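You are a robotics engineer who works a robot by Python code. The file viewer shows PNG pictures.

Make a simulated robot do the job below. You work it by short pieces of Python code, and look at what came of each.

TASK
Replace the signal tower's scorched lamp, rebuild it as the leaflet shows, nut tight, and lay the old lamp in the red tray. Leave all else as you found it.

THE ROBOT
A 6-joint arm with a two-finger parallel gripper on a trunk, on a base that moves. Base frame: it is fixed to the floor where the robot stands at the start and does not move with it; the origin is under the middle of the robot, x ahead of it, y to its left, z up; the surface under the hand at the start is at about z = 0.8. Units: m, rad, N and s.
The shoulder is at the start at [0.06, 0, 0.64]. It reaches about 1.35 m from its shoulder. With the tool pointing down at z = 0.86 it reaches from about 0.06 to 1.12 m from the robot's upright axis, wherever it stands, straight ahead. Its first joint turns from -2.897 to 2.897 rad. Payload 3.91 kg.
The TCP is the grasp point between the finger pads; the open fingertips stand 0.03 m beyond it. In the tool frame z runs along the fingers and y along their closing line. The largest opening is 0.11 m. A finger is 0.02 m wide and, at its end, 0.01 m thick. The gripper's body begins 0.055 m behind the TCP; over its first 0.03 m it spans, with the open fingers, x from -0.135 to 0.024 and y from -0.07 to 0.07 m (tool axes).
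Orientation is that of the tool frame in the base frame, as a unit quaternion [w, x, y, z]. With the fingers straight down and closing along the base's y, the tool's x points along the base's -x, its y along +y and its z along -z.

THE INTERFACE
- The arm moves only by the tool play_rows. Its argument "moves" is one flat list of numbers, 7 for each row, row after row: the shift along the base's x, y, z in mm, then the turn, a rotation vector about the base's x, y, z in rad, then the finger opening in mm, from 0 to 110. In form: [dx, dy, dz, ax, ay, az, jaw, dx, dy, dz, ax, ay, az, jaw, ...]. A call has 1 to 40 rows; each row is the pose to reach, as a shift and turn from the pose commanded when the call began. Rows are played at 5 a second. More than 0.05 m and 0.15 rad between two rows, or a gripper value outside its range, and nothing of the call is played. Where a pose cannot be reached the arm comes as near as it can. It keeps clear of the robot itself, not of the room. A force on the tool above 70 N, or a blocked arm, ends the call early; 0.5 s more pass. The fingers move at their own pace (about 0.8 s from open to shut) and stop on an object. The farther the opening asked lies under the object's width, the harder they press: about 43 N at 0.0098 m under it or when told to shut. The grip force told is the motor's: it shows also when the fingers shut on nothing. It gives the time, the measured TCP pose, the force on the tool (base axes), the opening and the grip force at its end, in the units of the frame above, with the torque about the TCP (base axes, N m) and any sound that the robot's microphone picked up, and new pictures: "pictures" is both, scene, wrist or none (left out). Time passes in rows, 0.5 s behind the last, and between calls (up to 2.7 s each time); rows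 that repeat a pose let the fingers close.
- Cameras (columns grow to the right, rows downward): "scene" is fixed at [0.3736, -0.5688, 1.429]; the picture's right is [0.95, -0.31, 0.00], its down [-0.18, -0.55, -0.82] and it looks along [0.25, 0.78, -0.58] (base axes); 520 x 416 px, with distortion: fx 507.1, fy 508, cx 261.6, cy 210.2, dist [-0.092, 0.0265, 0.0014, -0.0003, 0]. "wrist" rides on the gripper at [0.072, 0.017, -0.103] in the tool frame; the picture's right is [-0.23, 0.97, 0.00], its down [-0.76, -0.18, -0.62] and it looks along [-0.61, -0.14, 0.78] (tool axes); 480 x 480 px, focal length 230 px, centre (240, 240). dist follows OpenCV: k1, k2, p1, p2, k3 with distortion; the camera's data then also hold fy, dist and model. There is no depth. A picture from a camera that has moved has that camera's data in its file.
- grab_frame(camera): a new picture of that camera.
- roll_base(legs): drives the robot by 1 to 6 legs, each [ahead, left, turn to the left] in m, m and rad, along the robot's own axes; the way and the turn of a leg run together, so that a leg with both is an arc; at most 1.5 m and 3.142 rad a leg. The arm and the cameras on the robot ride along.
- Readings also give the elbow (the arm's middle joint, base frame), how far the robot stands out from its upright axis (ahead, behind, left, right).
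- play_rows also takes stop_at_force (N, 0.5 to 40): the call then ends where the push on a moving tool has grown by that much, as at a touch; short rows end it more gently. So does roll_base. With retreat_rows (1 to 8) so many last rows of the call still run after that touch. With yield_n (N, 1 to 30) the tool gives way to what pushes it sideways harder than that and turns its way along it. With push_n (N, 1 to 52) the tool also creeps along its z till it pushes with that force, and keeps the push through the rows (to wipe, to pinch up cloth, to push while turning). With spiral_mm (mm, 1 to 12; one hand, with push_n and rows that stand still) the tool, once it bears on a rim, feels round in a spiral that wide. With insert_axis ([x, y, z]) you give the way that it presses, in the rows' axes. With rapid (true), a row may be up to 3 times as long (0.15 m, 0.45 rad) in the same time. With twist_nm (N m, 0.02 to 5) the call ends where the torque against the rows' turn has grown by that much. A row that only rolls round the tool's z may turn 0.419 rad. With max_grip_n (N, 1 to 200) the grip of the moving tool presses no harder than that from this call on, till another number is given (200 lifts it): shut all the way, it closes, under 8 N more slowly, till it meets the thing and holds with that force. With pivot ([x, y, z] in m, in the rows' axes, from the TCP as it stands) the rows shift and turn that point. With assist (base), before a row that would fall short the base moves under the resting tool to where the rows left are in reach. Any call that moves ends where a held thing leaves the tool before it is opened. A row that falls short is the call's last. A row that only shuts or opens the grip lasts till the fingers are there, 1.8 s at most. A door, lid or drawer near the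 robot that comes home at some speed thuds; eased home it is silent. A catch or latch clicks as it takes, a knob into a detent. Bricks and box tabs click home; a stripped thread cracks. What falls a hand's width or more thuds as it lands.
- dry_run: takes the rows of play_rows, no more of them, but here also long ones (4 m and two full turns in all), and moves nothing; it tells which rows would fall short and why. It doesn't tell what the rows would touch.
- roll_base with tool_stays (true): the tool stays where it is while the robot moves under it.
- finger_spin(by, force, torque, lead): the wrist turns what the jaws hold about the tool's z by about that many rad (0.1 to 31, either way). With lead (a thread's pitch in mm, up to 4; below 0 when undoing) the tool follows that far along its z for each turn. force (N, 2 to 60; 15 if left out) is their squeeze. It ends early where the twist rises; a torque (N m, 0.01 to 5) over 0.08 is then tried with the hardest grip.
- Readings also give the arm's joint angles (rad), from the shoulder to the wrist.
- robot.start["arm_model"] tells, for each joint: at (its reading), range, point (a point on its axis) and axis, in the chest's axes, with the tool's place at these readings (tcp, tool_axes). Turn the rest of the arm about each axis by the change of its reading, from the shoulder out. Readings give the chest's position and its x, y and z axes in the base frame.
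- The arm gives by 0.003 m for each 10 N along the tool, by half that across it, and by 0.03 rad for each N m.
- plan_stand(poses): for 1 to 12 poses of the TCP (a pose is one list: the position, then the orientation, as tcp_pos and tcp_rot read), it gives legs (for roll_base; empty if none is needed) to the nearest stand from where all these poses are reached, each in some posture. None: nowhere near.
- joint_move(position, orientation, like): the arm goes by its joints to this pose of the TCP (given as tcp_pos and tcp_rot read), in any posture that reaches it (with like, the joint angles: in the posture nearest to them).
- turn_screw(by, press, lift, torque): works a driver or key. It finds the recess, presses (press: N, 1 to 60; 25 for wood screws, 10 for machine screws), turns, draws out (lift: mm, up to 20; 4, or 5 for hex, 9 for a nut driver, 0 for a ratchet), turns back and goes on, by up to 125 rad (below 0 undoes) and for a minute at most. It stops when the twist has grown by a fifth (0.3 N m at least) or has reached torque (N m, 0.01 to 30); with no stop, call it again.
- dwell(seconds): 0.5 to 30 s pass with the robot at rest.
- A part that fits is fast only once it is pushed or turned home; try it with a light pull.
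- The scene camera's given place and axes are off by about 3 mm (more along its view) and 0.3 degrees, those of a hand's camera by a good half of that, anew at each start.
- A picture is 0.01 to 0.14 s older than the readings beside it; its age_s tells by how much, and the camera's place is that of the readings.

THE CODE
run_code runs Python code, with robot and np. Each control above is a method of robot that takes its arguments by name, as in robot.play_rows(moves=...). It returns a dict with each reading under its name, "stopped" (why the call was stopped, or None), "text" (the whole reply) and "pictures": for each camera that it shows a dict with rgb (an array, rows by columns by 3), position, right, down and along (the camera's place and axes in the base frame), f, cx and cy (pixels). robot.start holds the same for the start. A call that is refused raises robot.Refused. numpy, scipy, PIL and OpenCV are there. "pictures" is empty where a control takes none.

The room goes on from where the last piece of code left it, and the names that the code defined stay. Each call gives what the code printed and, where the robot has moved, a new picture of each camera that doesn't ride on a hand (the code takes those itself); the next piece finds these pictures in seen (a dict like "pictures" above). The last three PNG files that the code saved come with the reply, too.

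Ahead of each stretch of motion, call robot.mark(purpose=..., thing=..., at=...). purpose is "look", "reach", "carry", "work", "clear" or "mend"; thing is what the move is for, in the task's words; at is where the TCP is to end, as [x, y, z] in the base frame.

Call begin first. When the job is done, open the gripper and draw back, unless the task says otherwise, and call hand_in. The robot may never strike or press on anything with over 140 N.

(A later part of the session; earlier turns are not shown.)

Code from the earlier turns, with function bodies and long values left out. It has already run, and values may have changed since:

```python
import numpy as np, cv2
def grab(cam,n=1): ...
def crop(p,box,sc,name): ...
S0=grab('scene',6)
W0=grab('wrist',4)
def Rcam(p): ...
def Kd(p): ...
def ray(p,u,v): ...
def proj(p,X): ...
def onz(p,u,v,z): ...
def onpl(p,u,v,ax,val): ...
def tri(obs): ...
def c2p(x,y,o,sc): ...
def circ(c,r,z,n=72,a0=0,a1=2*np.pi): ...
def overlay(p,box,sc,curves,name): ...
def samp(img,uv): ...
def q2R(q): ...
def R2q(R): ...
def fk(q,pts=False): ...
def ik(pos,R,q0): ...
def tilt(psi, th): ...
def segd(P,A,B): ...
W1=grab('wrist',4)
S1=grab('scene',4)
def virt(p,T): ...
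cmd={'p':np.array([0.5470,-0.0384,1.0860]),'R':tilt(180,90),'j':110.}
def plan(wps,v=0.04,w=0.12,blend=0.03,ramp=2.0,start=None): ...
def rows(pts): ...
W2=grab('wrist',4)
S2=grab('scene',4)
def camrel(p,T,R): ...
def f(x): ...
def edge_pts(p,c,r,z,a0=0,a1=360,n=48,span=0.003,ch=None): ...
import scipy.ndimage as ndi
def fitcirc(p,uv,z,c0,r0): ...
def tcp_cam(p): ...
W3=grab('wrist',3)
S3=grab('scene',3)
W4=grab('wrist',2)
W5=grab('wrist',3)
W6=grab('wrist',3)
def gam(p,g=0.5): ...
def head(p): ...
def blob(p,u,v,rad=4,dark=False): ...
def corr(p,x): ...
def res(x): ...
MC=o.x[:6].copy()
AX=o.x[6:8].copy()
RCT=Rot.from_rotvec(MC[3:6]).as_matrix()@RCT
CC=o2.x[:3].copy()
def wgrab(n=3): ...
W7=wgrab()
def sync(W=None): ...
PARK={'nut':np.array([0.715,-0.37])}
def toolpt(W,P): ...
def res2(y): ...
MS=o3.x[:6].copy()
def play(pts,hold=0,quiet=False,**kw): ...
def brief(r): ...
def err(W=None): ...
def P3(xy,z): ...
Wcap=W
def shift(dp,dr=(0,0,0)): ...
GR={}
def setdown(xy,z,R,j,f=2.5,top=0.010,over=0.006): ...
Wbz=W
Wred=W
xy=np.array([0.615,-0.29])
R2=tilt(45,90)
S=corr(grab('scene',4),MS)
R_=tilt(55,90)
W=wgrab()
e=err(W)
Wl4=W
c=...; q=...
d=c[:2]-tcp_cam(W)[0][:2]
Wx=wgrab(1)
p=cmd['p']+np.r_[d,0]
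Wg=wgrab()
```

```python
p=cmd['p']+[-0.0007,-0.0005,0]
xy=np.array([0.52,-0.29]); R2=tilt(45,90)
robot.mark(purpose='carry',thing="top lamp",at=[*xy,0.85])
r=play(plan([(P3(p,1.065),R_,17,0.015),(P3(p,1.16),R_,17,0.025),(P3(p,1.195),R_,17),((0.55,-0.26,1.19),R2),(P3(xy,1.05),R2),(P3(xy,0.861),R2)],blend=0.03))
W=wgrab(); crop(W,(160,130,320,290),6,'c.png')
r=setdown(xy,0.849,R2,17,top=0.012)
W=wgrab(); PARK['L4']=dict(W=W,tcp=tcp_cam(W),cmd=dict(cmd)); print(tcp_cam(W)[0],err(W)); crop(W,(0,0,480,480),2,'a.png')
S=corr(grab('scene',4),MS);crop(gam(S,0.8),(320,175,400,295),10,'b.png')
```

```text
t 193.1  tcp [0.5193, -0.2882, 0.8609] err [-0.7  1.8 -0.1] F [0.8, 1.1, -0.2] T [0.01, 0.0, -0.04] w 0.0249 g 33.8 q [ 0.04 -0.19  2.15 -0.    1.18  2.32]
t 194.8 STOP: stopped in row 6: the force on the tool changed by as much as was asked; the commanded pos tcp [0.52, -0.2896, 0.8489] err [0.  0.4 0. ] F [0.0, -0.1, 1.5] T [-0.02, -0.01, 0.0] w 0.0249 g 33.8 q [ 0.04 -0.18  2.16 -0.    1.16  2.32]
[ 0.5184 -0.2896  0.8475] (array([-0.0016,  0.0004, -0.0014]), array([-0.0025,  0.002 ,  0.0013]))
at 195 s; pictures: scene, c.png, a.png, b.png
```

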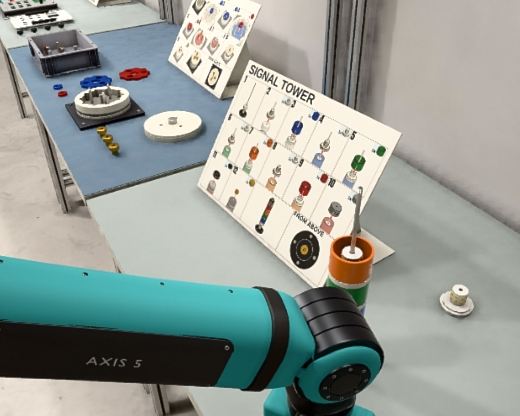

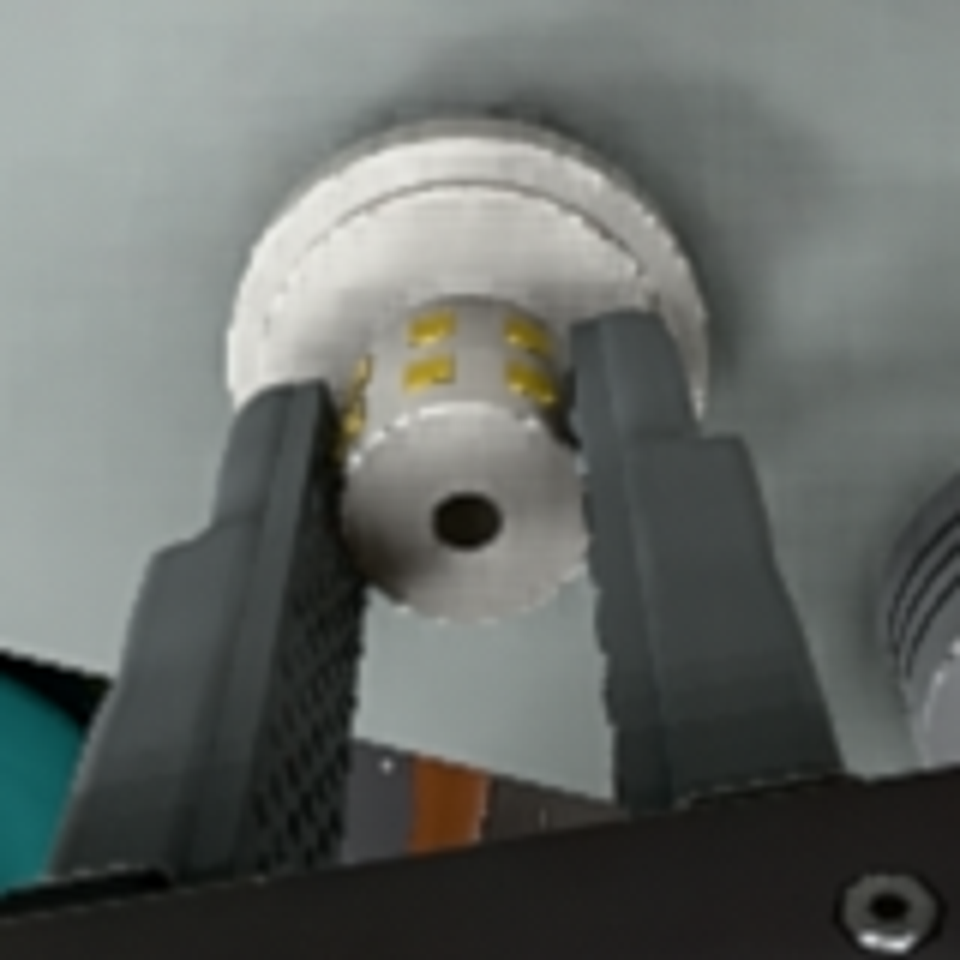

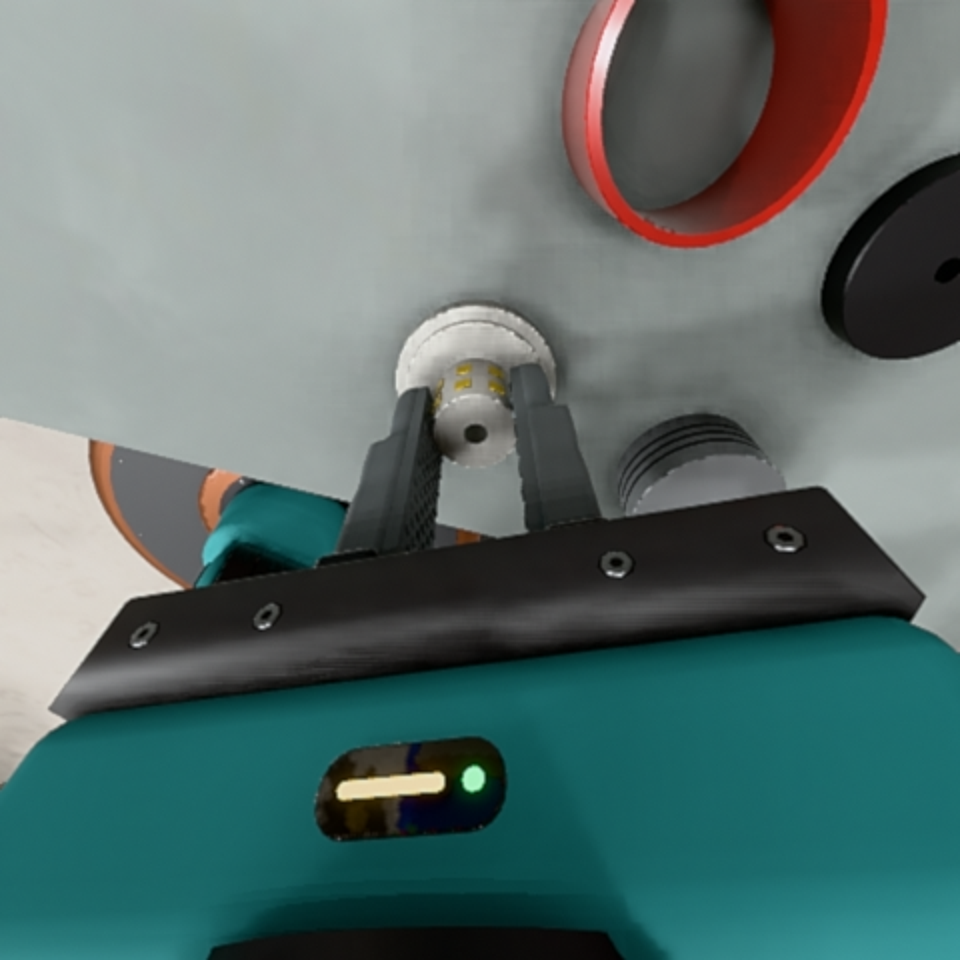

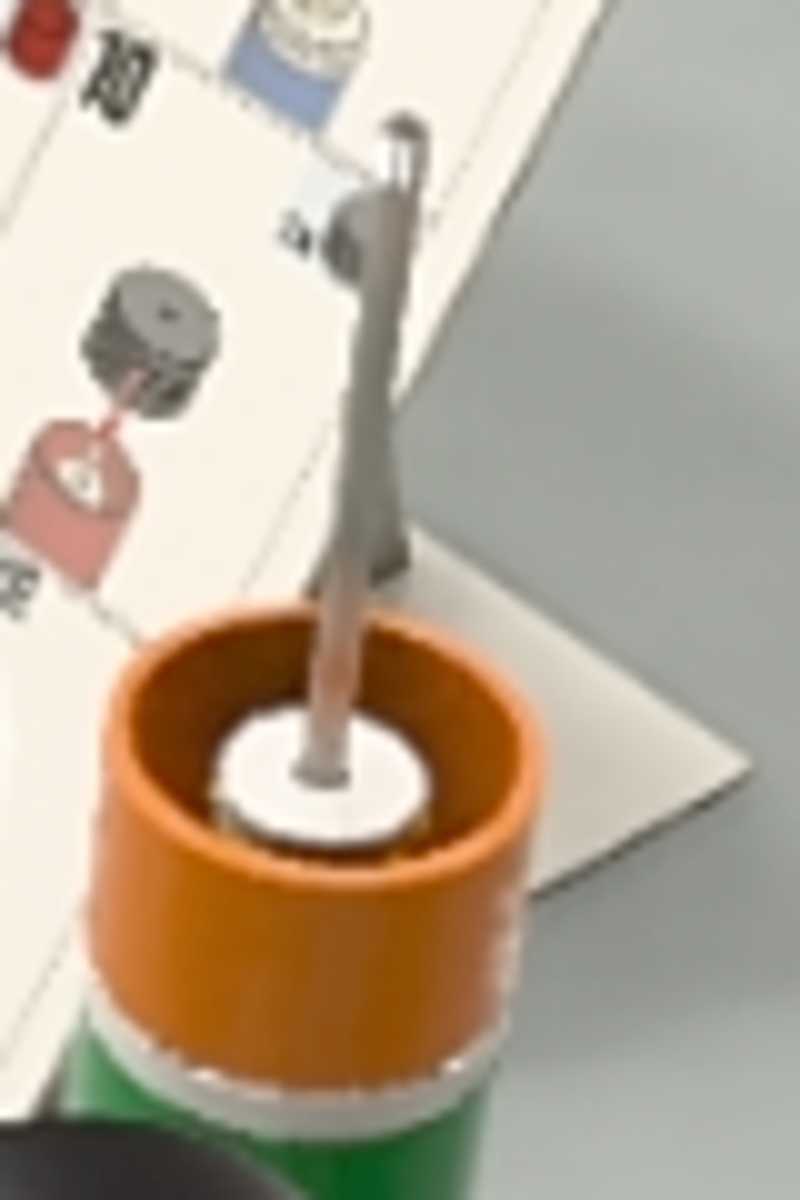

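```python
def boxpts(lo,hi,st=0.005):
    g=[np.linspace(a,b,max(2,int((b-a)/st)+1)) for a,b in zip(lo,hi)]; P=np.stack(np.meshgrid(*g,indexing='ij'),-1).reshape(-1,3)
    m=np.zeros(len(P),bool)
    for k in range(3): m|=np.isclose(P[:,k],lo[k])|np.isclose(P[:,k],hi[k])
    return P[m]
# copper block by visual hull
views=[(S0,corr(W0,MC)),(S1,corr(W1,MC)),(S2,corr(W2,MC)),(S3,corr(W3,MC))]
g=np.stack(np.meshgrid(np.arange(-0.18,-0.07,0.003),np.arange(-0.10,0.06,0.003),np.arange(-0.17,-0.03,0.003),indexing='ij'),-1).reshape(-1,3)
keep=np.ones(len(g),bool)
for S_,W_ in views:
    im=S_['rgb'].astype(int); m=((im[...,0]-im[...,2]>35)&(im[...,0]>im[...,1]+12))
    c0=proj(corr(S_,MS),toolpt(W_,(-0.12,-0.03,-0.10)))[0]; yy,xx=np.mgrid[:416,:520]; m&=np.hypot(xx-c0[0],yy-c0[1])<55
    lab,n=ndi.label(ndi.binary_closing(m,iterations=2)); k=np.argmax(np.bincount(lab.ravel())[1:])+1
    hull=cv2.convexHull(np.argwhere(lab==k)[:,::-1].astype(np.int32)); M=np.zeros((416,520),np.uint8); cv2.fillConvexPoly(M,hull,1); M=cv2.dilate(M,np.ones((7,7),np.uint8))
    uv=proj(corr(S_,MS),toolpt(W_,g)).round().astype(int); keep&=M[np.clip(uv[:,1],0,415),np.clip(uv[:,0],0,519)]>0
COP=g[keep]; COP=COP[(COP[:,2]<=-0.054)&((COP[:,2]<-0.085)|(COP[:,0]>=-0.136))]; print(len(COP),COP.min(0),COP.max(0))
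for th in (48,50,52,60): 
    t=np.radians(th); h=(COP[:,0]-0.01)*np.cos(t)+(0.03-COP[:,2])*np.sin(t); print(th,h.min().round(4),COP[h.argmin()])
from scipy.spatial import ConvexHull
COPs=np.vstack([COP[ConvexHull(COP).vertices],COP[::25]])
CAMB=CC+boxpts((-0.013,-0.013,-0.024),(0.013,0.013,0.001),0.004)@RCT
a=np.linspace(0,2*np.pi,32); WR=np.vstack([np.c_[r_*np.cos(a),r_*np.sin(a),np.full(32,z)] for z,r_ in [(-0.11,.04),(-0.125,.04),(-0.14,.04),(-0.16,.042),(-0.18,.05),(-0.205,.06)]])
BODY=np.vstack([boxpts((-0.024,-0.07,-0.11),(0.024,0.07,-0.055)),boxpts((-0.042,-0.03,-0.105),(-0.024,0.03,-0.07)),boxpts((0.03,0.0,-0.135),(0.075,0.025,-0.118))])
def handpts(j):
    h=j/2000; F=[boxpts((-0.01,h,0.0),(0.01,h+0.01,0.03),0.004),boxpts((-0.01,h,-0.055),(0.01,h+0.018,0.008))]; F=np.vstack(F)
    return dict(fing=np.vstack([F,F*[1,-1,1]]),body=BODY,cam=CAMB,cop=COPs,wrist=WR)
def sdcyl(P,c,r,z0,z1):
    dr=np.linalg.norm(P[:,:2]-np.array(c)[:2],axis=1)-r; dz=np.maximum(z0-P[:,2],P[:,2]-z1)
    return np.hypot(np.maximum(dr,0),np.maximum(dz,0))+np.minimum(np.maximum(dr,dz),0)
E0=np.array([0.3977,-0.1002]); Et=np.array([0.3325,0.1885])-E0; Et/=np.linalg.norm(Et); Ee=np.array([Et[1],-Et[0]])
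LA,LB=np.array([0.652,0.0]),np.array([0.522,0.405]); Lt=(LB-LA)/np.linalg.norm(LB-LA); Le=np.array([Lt[1],-Lt[0]])
def sdleaf(P):
    t=(P[:,:2]-LA)@Lt; e=(P[:,:2]-LA)@Le; z=P[:,2]-0.8
    return np.max([-t,t-0.43,(-e*0.27+z*0.147)/0.3074,e-0.19,z-0.27],0)
def sdtable(P):
    a=-(P[:,:2]-E0)@Ee; b=P[:,2]-0.801; return np.hypot(np.maximum(a,0),np.maximum(b,0))+np.minimum(np.maximum(a,b),0)
OB={'rod':(AX,0.003,0.88,1.105),'stack':(AX,0.0275,0.8,1.0135),'plate':(AX,0.051,0.8,0.813),'spare':((0.863,-0.095),0.0275,0.8,0.839),
    'nut':(PARK['nut'],0.013,0.8,0.82),'cap':(PARK['cap']['tcp'][0],0.0275,0.8,0.813),'buzzer':(PARK['buzzer']['tcp'][0],0.0275,0.8,0.83),'red':(PARK['red']['tcp'][0],0.0275,0.8,0.838),'L4':(PARK['L4']['tcp'][0],0.0275,0.8,0.838)}
BOFF=np.array([0.002,-0.2705,0]); QL=np.array([0.04,-0.18,0,2.16,0,1.16,2.32])
def check(pts,skip=(),show=5):
    res={}; q=QL.copy(); Q=[]
    for i,(p,R,j) in enumerate(pts):
        H={k:R.apply(v)+p for k,v in handpts(j).items()}
        q,c=ik(p-BOFF,R,q); Q.append(q); _,_,J=fk(q,True); fa=np.linspace(J[4],J[5],14)+BOFF
        for k,P in list(H.items())+[('arm',fa)]:
            rad=np.linspace(0.08,0.062,14) if k=='arm' else 0
            D={n:sdcyl(P,*ob) for n,ob in OB.items()}; D['leaf']=sdleaf(P); D['table']=sdtable(P)
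            for n,d in D.items():
                if (k,n) in skip: continue
                d=(d-rad).min()
                if d<res.get((k,n),(9,))[0]: res[(k,n)]=(d,i)
    Q=np.array(Q); print(len(pts),'rows; q',Q.min(0).round(2),Q.max(0).round(2))
    print('  ',[(k,round(v[0]*1000),v[1]) for k,v in sorted(res.items(),key=lambda t:t[1][0])[:show]])
def gpose(xy,zG,psi,th,e=0.010):
    R=tilt(psi,th); t=np.radians(th); g=0.03-(e-0.01*np.sin(t))/np.cos(t); return P3(xy,zG)-R.apply([0,0,g]),R
def hd(psi): return np.array([np.cos(np.radians(psi)),np.sin(np.radians(psi)),0])
UP=np.array([0,0,1.])
pg,Rg=gpose(AX,0.996,36,60,0.012)
st=dict(cmd,j=42.)
pts=plan([(cmd['p']+0.07*UP,None,48),(pg-0.085*hd(36)+0.035*UP,Rg,72),(pg-0.04*hd(36)+0.012*UP,Rg,72),(pg,Rg,70,0.025)],blend=0.04,start=st)
check(pts,skip=[('fing','L4')],show=7)
```

```text
13744 [-0.135 -0.1   -0.149] [-0.075  0.059 -0.056]
48 -0.0251 [-0.123  0.002 -0.056]
50 -0.0196 [-0.123  0.002 -0.056]
52 -0.0141 [-0.123  0.002 -0.056]
60 0.008 [-0.123  0.002 -0.056]
12 rows; q [-0.16 -0.31  0.    1.91  0.    0.96  2.31] [ 0.04 -0.18  0.    2.15  0.31  1.29  2.57]
   [(('fing', 'stack'), 8, 11), (('body', 'rod'), 15, 11), (('fing', 'table'), 27, 0), (('fing', 'rod'), 32, 11), (('fing', 'red'), 36, 0), (('cam', 'rod'), 38, 11), (('fing', 'buzzer'), 39, 0)]
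at 195 s; pictures: none, as the robot has not moved
```

```python
robot.mark(purpose='clear',thing="top lamp",at=list(cmd['p']+0.06*UP))
r=play([(cmd['p'],cmd['R'],42)],quiet=True)
robot.mark(purpose='reach',thing="orange lens",at=list(pg))
r=play(pts)
W=wgrab(); e=err(W); print(e)
overlay(W,(150,110,330,290),5,[circ(AX,0.027,1.0145),circ(AX,0.0125,1.0075)],'a.png')
```

```text
t 198.5  tcp [0.6205, -0.1315, 1.018] err [0.1 1.  1.8] F [-0.9, -0.3, 0.2] T [0.01, 0.01, 0.0] w 0.0708 g 0.1 q [-0.16 -0.19  1.91  0.27  0.97  2.58]
(array([-0.0003,  0.0033,  0.0006]), array([-0.0025,  0.0042, -0.0024]))
at 199 s; pictures: scene, a.png
```

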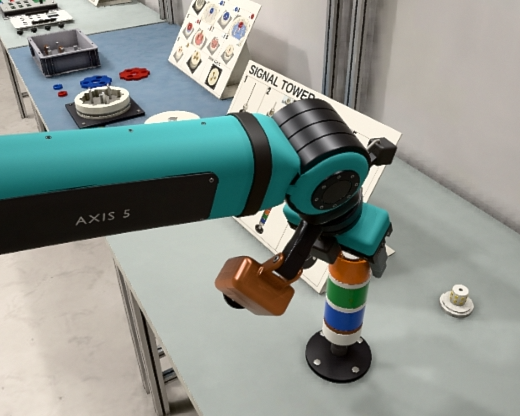

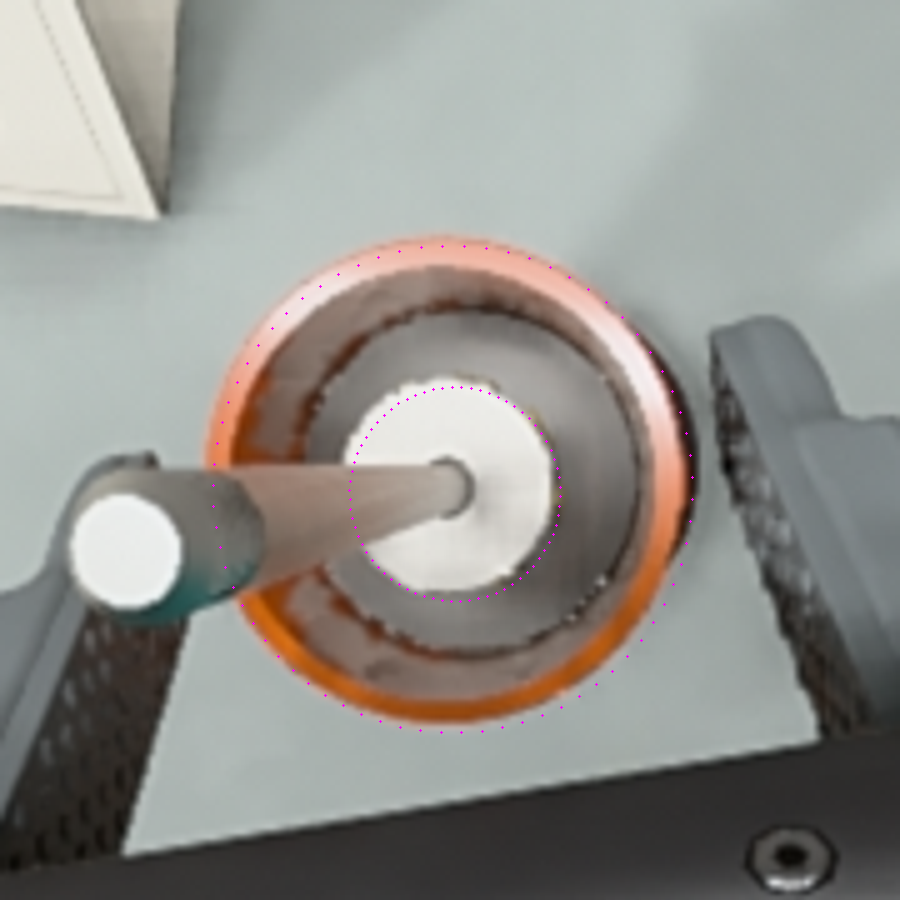

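```python
def fitring(W,c0,r,z,arcs=((0,360),),span=0.0015,it=2,free_z=True):
    c=np.array(c0[:2],float)
    for k in range(it):
        uv=np.vstack([edge_pts(W,c,r,z,a0,a1,n=max(4,int((a1-a0)/6)),span=span if k else span*1.3) for a0,a1 in arcs])
        x,q=fitcirc(W,uv,z,c,r); c=x[:2]
    return x,q
Wor=W
x,q=fitring(W,AX+[0.0005,0.0013],0.027,1.0145,arcs=((0,100),(160,260)),span=0.0012); print(x,q)
print(onz(W,*c2p(127,552,(150,110),5),1.105))
d=x[:2]-AX-e[0][:2]; print(d)
p=cmd['p']+np.r_[d,0]
r=play([(p,Rg,64),(p,Rg,48)],hold=2)
Wg=wgrab(); GR['orange']=dict(W=Wg,tcp=tcp_cam(Wg)); print(GR['orange']['tcp'][0],err(Wg))
overlay(Wg,(150,110,330,290),5,[circ(AX,0.027,1.0145),circ(AX,0.0125,1.0075)],'a.png')
xy=np.array([0.50,0.095]); pp,Rp=gpose(xy,0.996-0.176,58,60,0.012)
ptsC=plan([(p+0.03*UP,Rg,48,0.02),(p+0.175*UP,Rg,48),(P3(pp[:2]*0.75+p[:2]*0.25,1.19),tilt(54,60)),(pp+0.16*UP,Rp),(pp+0.010*UP,Rp)],blend=0.04)
OB['stack']=(AX,0.0275,0.8,0.97); check(ptsC,show=7); print(pp)
```

```text
[ 0.6304 -0.1245  0.0269] 9.85177954258825e-05
[ 0.63   -0.1249  1.105 ]
[ 0.0008 -0.0021]
t 199.6  tcp [0.62, -0.134, 1.0176] err [-1.2  0.6  1.4] F [-0.13, 0.17, 0.78] T [0.01, -0.01, 0.01] w 0.055 g 26.4 q [-0.16 -0.19  1.91  0.28  0.97  2.57]
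[ 0.6193 -0.1324  1.0157] (array([-0.002 ,  0.0023, -0.0005]), array([0.0037, 0.003 , 0.0013]))
21 rows; q [-0.62 -0.22  0.    1.58  0.23  0.64  2.53] [-0.16 -0.15  0.    2.19  0.33  1.27  2.67]
   [(('body', 'rod'), 16, 0), (('fing', 'table'), 18, 20), (('fing', 'rod'), 19, 0), (('fing', 'stack'), 20, 0), (('cop', 'table'), 36, 20), (('cam', 'rod'), 43, 0), (('wrist', 'rod'), 43, 0)]
[0.4938 0.0851 0.8402]
at 200 s; pictures: scene, a.png
```

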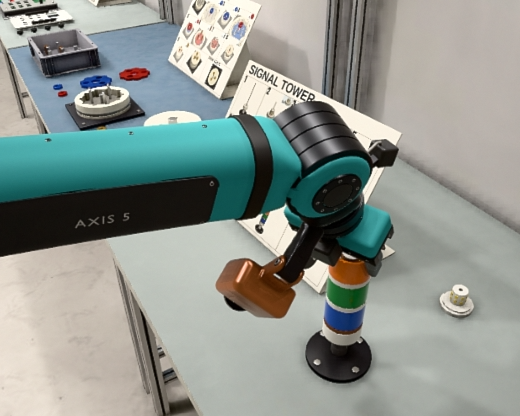

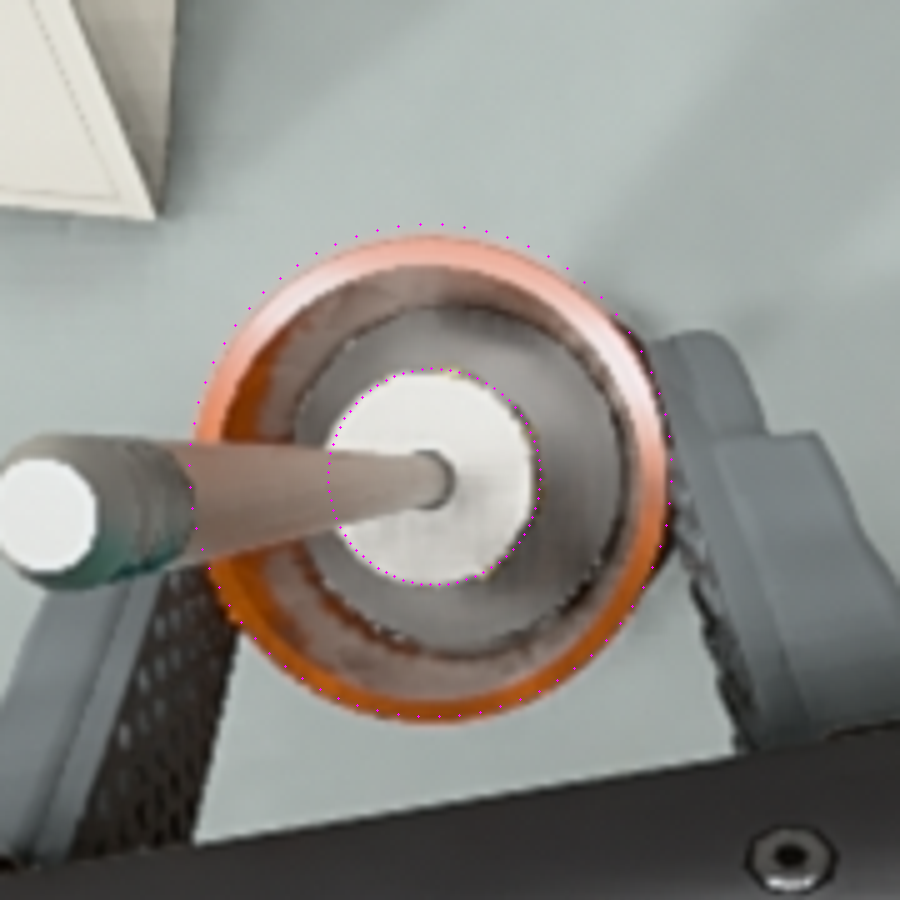

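```python
robot.mark(purpose='carry',thing="orange lens",at=list(pp))
r=play(ptsC)
def setdownP(pp,R,j,f=2.5,top=0.010,over=0.006): return play([(pp+dz*UP,R,j) for dz in np.arange(top-0.003,-over,-0.003)],stop_at_force=f)
r=setdownP(pp,Rp,48)
W=wgrab(); PARK['orange']=dict(W=W,tcp=tcp_cam(W),cmd=dict(cmd),xy=xy); print(tcp_cam(W)[0],err(W)); crop(W,(0,0,480,480),2,'a.png')
S=corr(grab('scene',4),MS); Sor=S; crop(gam(S,0.8),(60,120,400,400),4,'b.png')
```

```text
t 204.4  tcp [0.4926, 0.0866, 0.8522] err [-1.2  1.5  2. ] F [0.2, 0.1, -0.7] T [0.0, -0.02, 0.03] w 0.055 g 25.6 q [-0.62 -0.16  2.19  0.33  0.64  2.54]
t 206.0 STOP: stopped in row 5: the force on the tool changed by as much as was asked; the commanded pos tcp [0.4943, 0.086, 0.8418] err [0.5 0.9 0. ] F [0.7, 0.4, 1.7] T [0.0, 0.03, -0.01] w 0.055 g 25.4 q [-0.62 -0.15  2.2   0.34  0.62  2.53]
[0.4932 0.0876 0.8402] (array([-0.0007,  0.0025, -0.0016]), array([ 0.0012, -0.0003, -0.0019]))
at 206 s; pictures: scene, a.png, b.png
```

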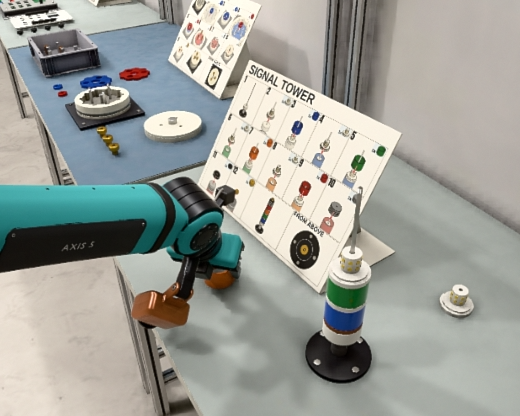

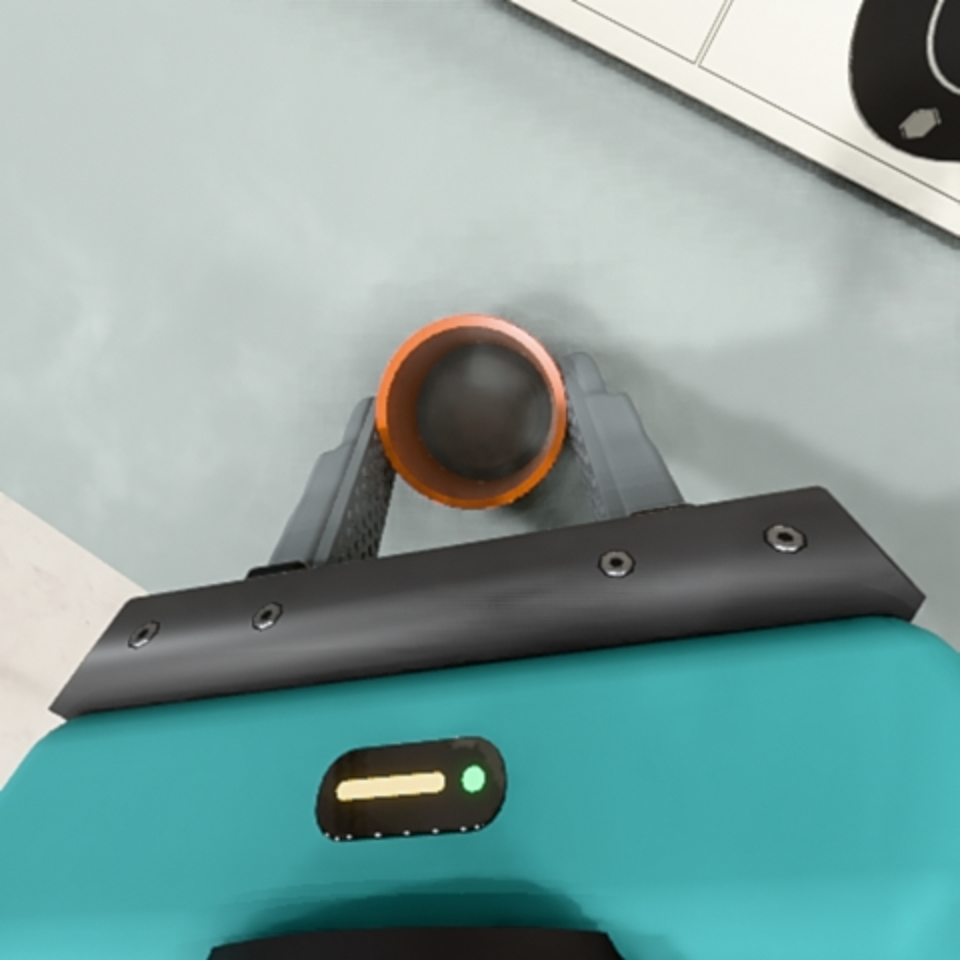

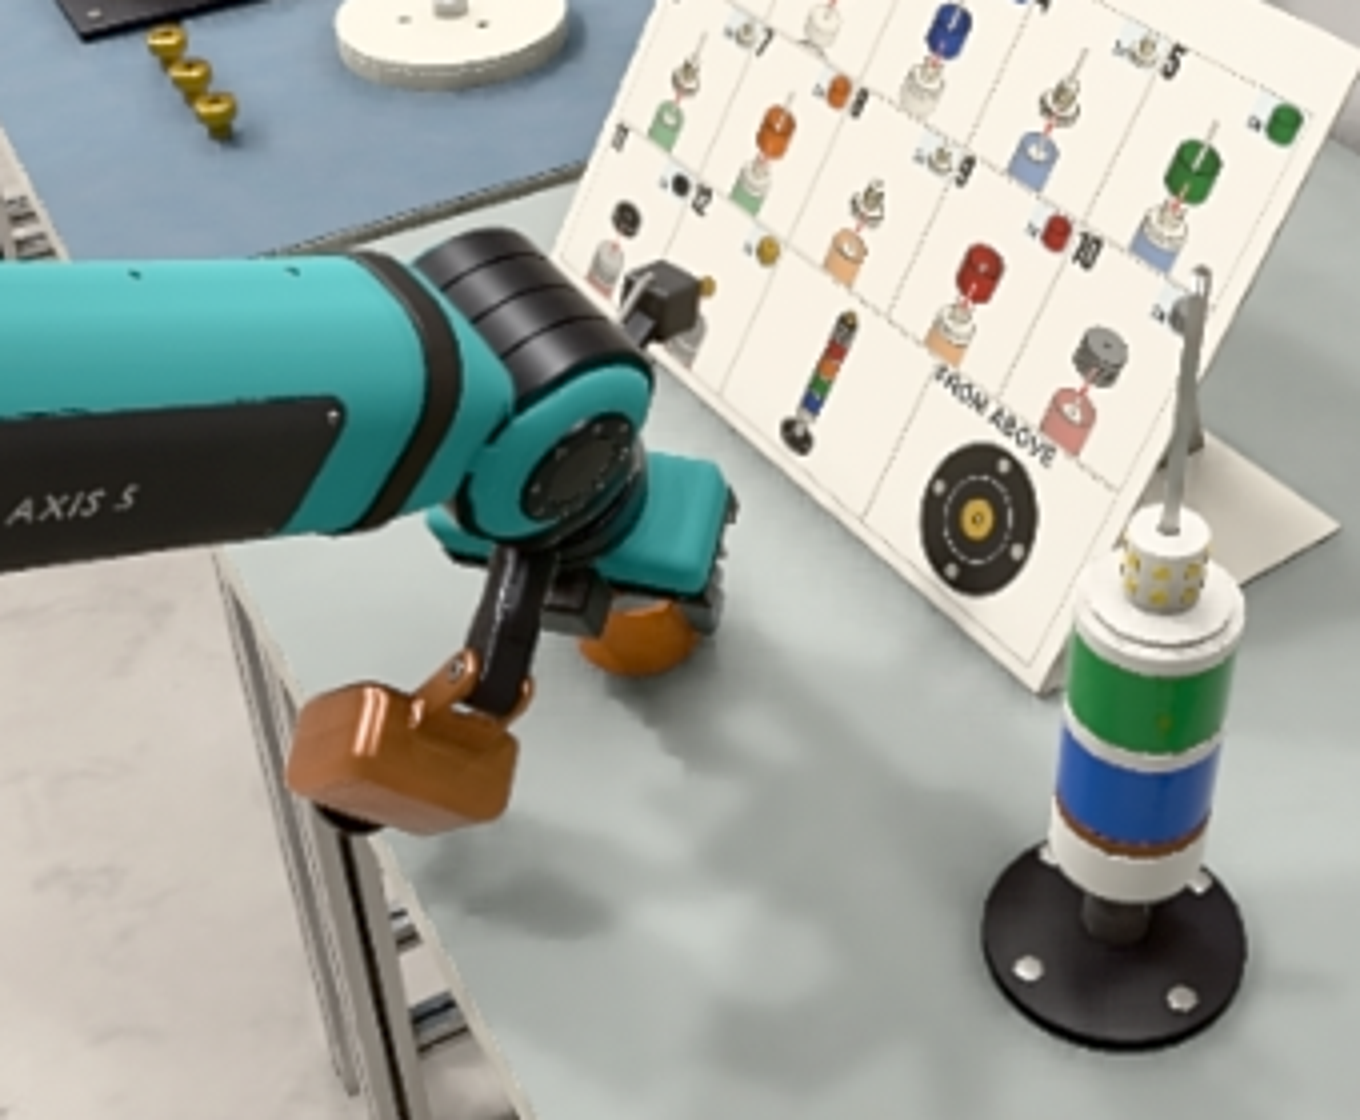

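```python
def leave_and_reach(name,prev,jopen,psi0,pg,Rg,psi,j,back=0.075,do=True,via=None,skip=()):
    st=dict(cmd,j=float(jopen))
    w=[(cmd['p']+0.045*UP-0.012*hd(psi0),None,jopen)]+(via or [])+[(pg-back*hd(psi)+0.025*UP,Rg,j+2),(pg-0.035*hd(psi)+0.008*UP,Rg,j+2),(pg,Rg,j,0.025)]
    pts=plan(w,blend=0.04,start=st); check(pts,skip=skip,show=6)
    if not do: return pts
    robot.mark(purpose='clear',thing=prev,at=list(w[0][0]))
    play([(cmd['p'],cmd['R'],jopen)],quiet=True)
    robot.mark(purpose='reach',thing=name,at=list(pg))
    return play(pts)
OB['orange']=(xy,0.0275,0.8,0.839); OB['stack']=(AX,0.0275,0.8,0.981); OB['pillar']=(AX,0.0125,0.8,1.0075)
pg,Rg=gpose(AX,0.993,36,60,0.010)
_=leave_and_reach('third lamp','orange lens',70,58,pg,Rg,36,42,do=False)
```

```text
13 rows; q [-0.61 -0.31  0.    1.91  0.28  0.64  2.5 ] [-0.1  -0.16  0.    2.19  0.33  1.02  2.57]
   [(('fing', 'stack'), 5, 12), (('fing', 'orange'), 8, 0), (('fing', 'pillar'), 9, 12), (('body', 'rod'), 17, 12), (('fing', 'rod'), 18, 12), (('fing', 'table'), 19, 0)]
at 206 s; pictures: none, as the robot has not moved
```

```python
r=leave_and_reach('third lamp','orange lens',70,58,pg,Rg,36,42)
W=wgrab(); e=err(W); print(e); Wl3=W
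overlay(W,(150,110,330,290),5,[circ(AX,0.027,0.977),circ(AX,0.0125,1.0075)],'a.png')
crop(W,(0,0,480,480),2,'b.png')
```

```text
13 rows; q [-0.61 -0.31  0.    1.91  0.28  0.64  2.5 ] [-0.1  -0.16  0.    2.19  0.33  1.02  2.57]
   [(('fing', 'stack'), 5, 12), (('fing', 'orange'), 8, 0), (('fing', 'pillar'), 9, 12), (('body', 'rod'), 17, 12), (('fing', 'rod'), 18, 12), (('fing', 'table'), 19, 0)]
t 210.0  tcp [0.6198, -0.1309, 1.0175] err [1.  2.8 0.8] F [-0.1, 0.4, 0.7] T [0.01, 0.01, 0.0] w 0.0422 g 0.0 q [-0.16 -0.19  1.91  0.28  0.96  2.57]
(array([-0.001 ,  0.0027, -0.0008]), array([-0.0009, -0.0011, -0.0008]))
at 210 s; pictures: scene, a.png, b.png
```

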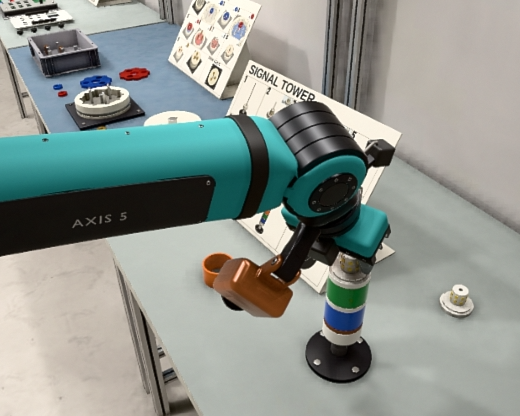

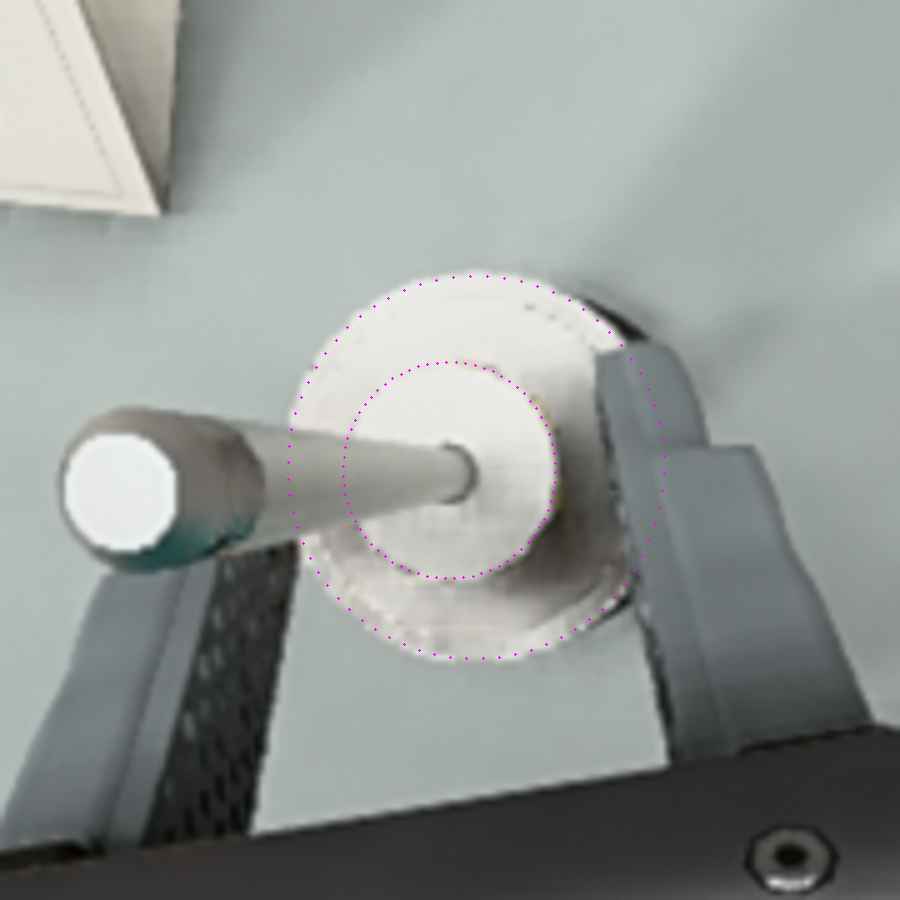

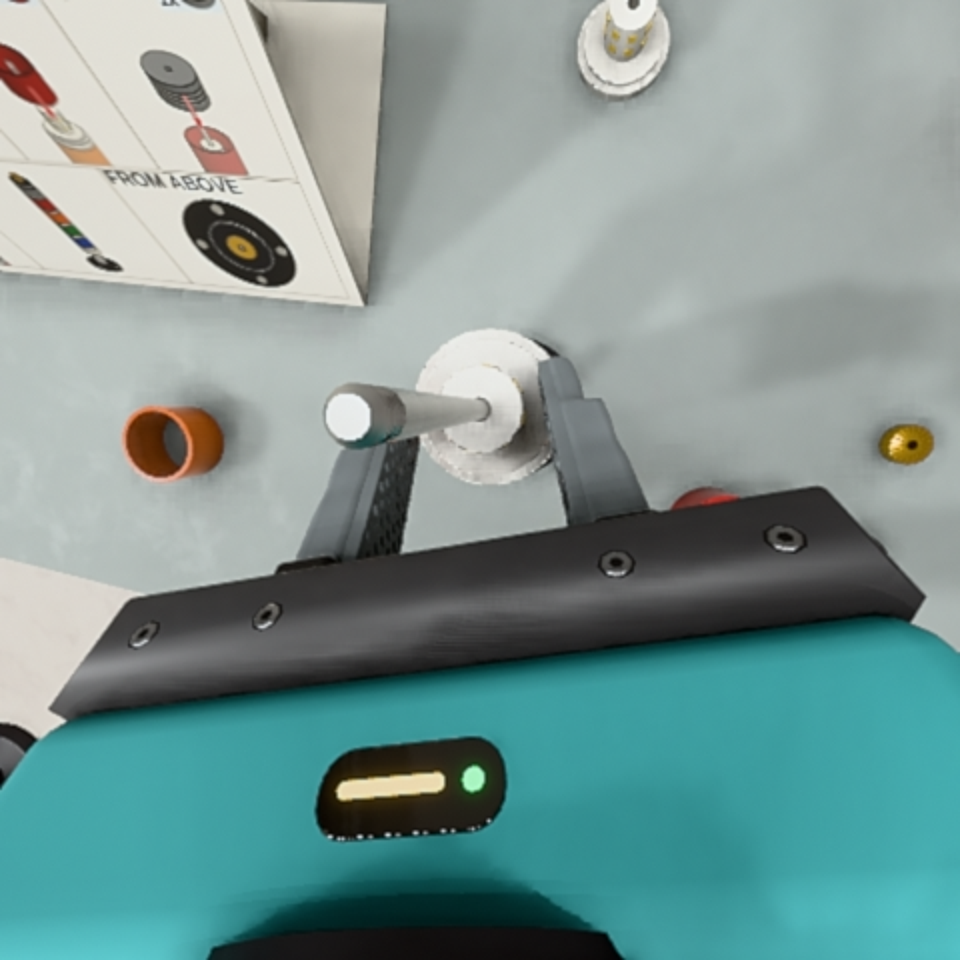

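```python
ALLW=[('W%d'%i,corr(w_,MC)) for i,w_ in enumerate([W0,W1,W2,W3,W4,W5,W6])]+[('W7',W7),('Wcap',Wcap),('Wbz',Wbz),('Wred',Wred),('Wl4',Wl4),('Wor',Wor),('Wl3',Wl3)]
x,q=fitring(W,AX,0.0275,0.977,arcs=((0,100),(170,260)),span=0.001); print(x,q)
d=x[:2]-AX-e[0][:2]; print(d)
p=cmd['p']+np.r_[d,0]
r=play([(p,Rg,38),(p,Rg,33),(p,Rg,17)],hold=2)
Wg=wgrab(); GR['L3']=dict(W=Wg,tcp=tcp_cam(Wg)); print(GR['L3']['tcp'][0],err(Wg))
overlay(Wg,(150,110,330,290),5,[circ(AX,0.027,0.977),circ(AX,0.0125,1.0075)],'a.png')
```

```text
[ 0.6297 -0.1257  0.0276] 0.00012848460323511973
[ 0.0009 -0.0027]
t 211.5  tcp [0.6194, -0.1347, 1.0153] err [-0.3  1.7 -1.4] F [-0.21, 0.1, 0.4] T [0.01, 0.01, 0.0] w 0.0235 g 26.3 q [-0.16 -0.19  1.91  0.28  0.96  2.57]
[ 0.6172 -0.1343  1.0147] (array([-0.0025,  0.002 , -0.0019]), array([-0.002 ,  0.0014, -0.0008]))
at 212 s; pictures: scene, a.png
```

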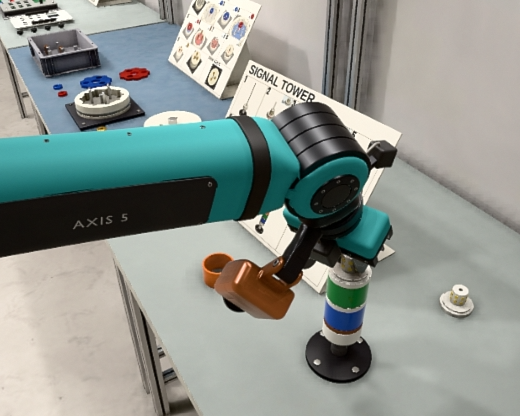

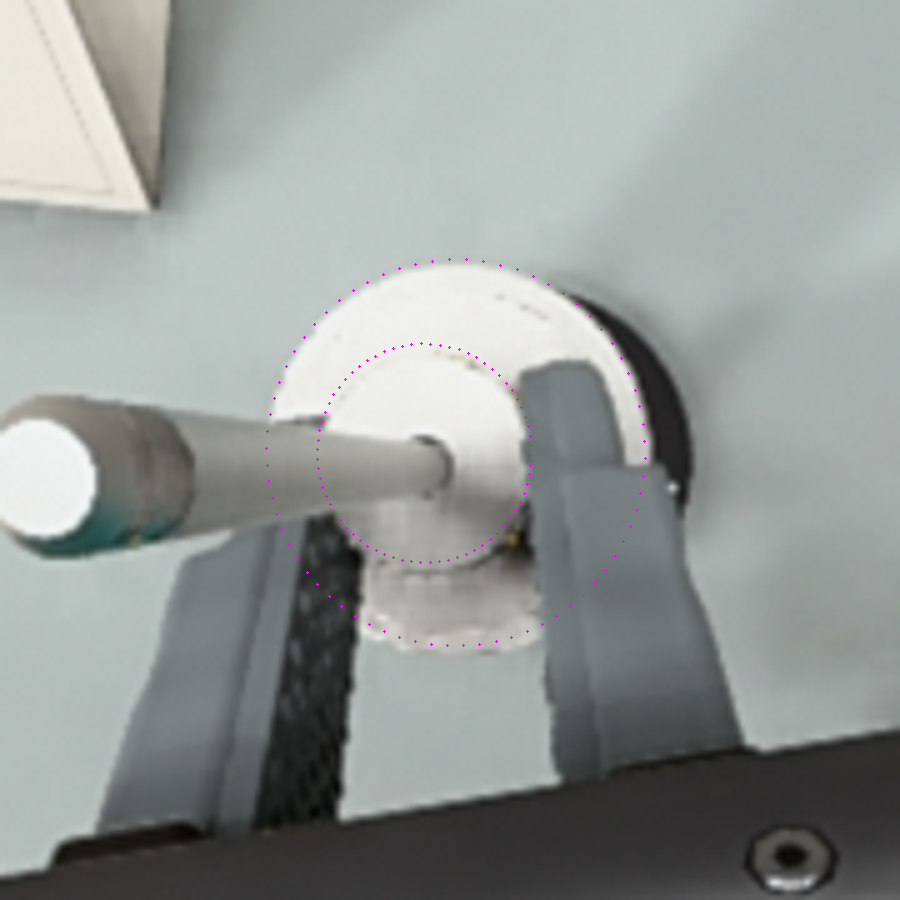

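```python
ALLW+=[('gOr',GR['orange']['W']),('gL3',Wg)]
xy=np.array([0.53,0.005]); pp,Rp=gpose(xy,0.993-0.1695,54,60,0.010)
robot.mark(purpose='carry',thing="third lamp",at=list(pp))
r=play(plan([(p+0.12*UP,Rg,17,0.028)]),hold=0)
Wt=wgrab(); GR['L3top']=dict(W=Wt,tcp=tcp_cam(Wt)); ALLW.append(('tL3',Wt)); print(tcp_cam(Wt)[0],err(Wt))
crop(Wt,(0,0,480,480),2,'a.png'); crop(Wt,(205,170,270,235),12,'b.png')
del OB['pillar']; OB['stack']=(AX,0.0275,0.8,0.9705)
ptsC=plan([(p+0.18*UP,Rg,17,0.03),(P3(pp[:2]*0.85+p[:2]*0.15,1.19),tilt(50,60)),(pp+0.16*UP,Rp),(pp+0.010*UP,Rp)],blend=0.03); check(ptsC[4:],show=6)
```

```text
t 213.4  tcp [0.62, -0.1338, 1.1356] err [ 0.3  2.6 -1.1] F [-1.0, 0.0, -1.0] T [0.03, 0.07, 0.01] w 0.0235 g 26.1 q [-0.16 -0.18  1.69  0.25  1.18  2.63]
[ 0.6174 -0.134   1.1337] (array([-0.0023,  0.0024, -0.003 ]), array([-0.0018,  0.0042, -0.0006]))
12 rows; q [-0.42 -0.26  0.    1.61  0.25  0.7   2.37] [-0.29 -0.2   0.    2.22  0.4   1.28  2.64]
   [(('fing', 'table'), 25, 11), (('cop', 'table'), 43, 11), (('fing', 'orange'), 47, 11), (('body', 'stack'), 60, 10), (('body', 'rod'), 79, 4), (('fing', 'rod'), 84, 0)]
at 213 s; pictures: scene, a.png, b.png
```

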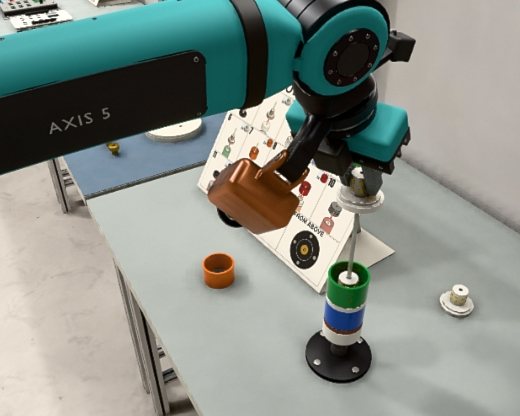

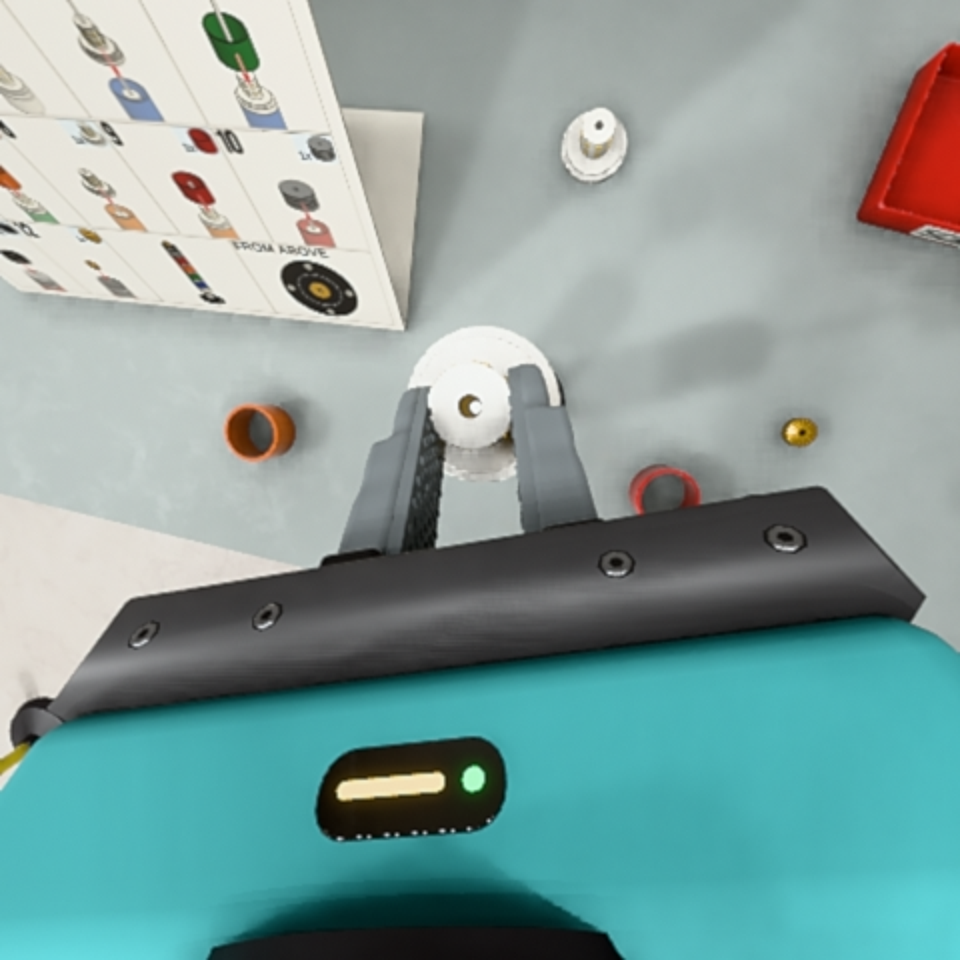

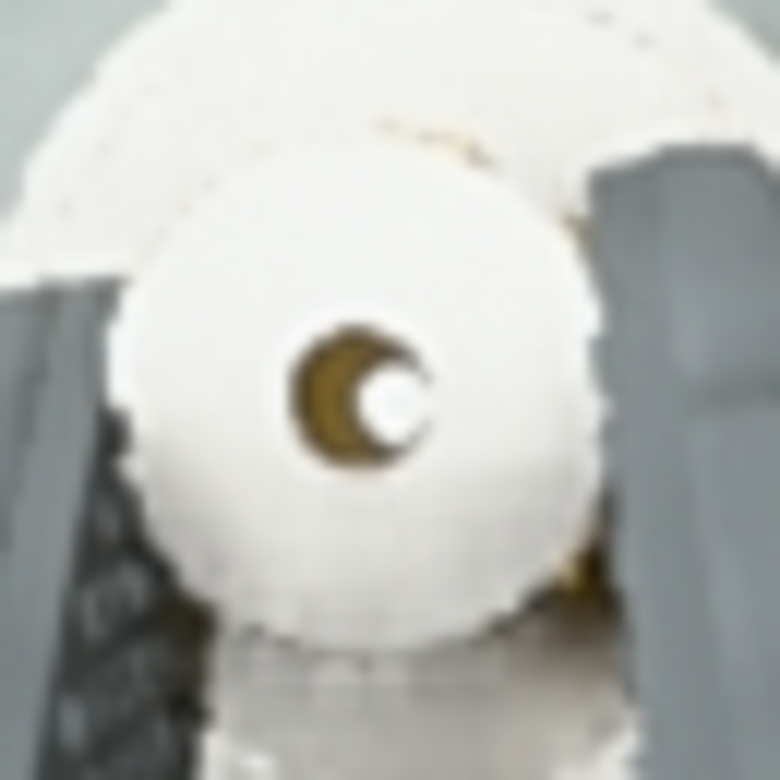

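```python
St=corr(grab('scene',6),MS); GR['L3top']['S']=St; crop(gam(St,1.2),(325,150,405,260),10,'b.png')
r=play(ptsC); r=setdownP(pp,Rp,17,over=0.008)
W=wgrab(); PARK['L3']=dict(W=W,tcp=tcp_cam(W),cmd=dict(cmd),xy=xy); print(tcp_cam(W)[0],err(W)); crop(W,(0,0,480,480),2,'a.png')
OB['L3']=(xy,0.0275,0.8,0.812); OB['L3p']=(xy,0.0125,0.8,0.839)
pg,Rg=gpose(AX,0.9535,36,50,0.010)
_=leave_and_reach('green lens','third lamp',44,54,pg,Rg,36,70,do=False)
```

```text
t 217.1  tcp [0.5227, -0.0062, 0.8569] err [ 0.7 -0.1 -0.3] F [0.4, 0.3, -0.1] T [0.0, 0.01, 0.03] w 0.0235 g 26.1 q [-0.42 -0.2   2.22  0.4   0.7   2.37]
t 218.6 STOP: stopped in row 5: the force on the tool changed by as much as was asked; the commanded pos tcp [0.5226, -0.0048, 0.8481] err [0.6 1.3 0. ] F [0.7, 0.2, 0.9] T [-0.01, 0.02, -0.01] w 0.0235 g 26.0 q [-0.43 -0.2   2.23  0.41  0.68  2.36]
[ 0.52   -0.0036  0.8471] (array([-0.0019,  0.0025, -0.001 ]), array([ 0.0027, -0.0001,  0.    ]))
11 rows; q [-0.42 -0.34  0.    2.06  0.38  0.7   2.32] [-0.07 -0.2   0.    2.22  0.5   0.83  2.39]
   [(('fing', 'stack'), 8, 10), (('fing', 'L3p'), 10, 0), (('cam', 'rod'), 13, 10), (('fing', 'L3'), 14, 0), (('fing', 'table'), 25, 0), (('body', 'rod'), 31, 10)]
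at 219 s; pictures: scene, b.png, a.png
```

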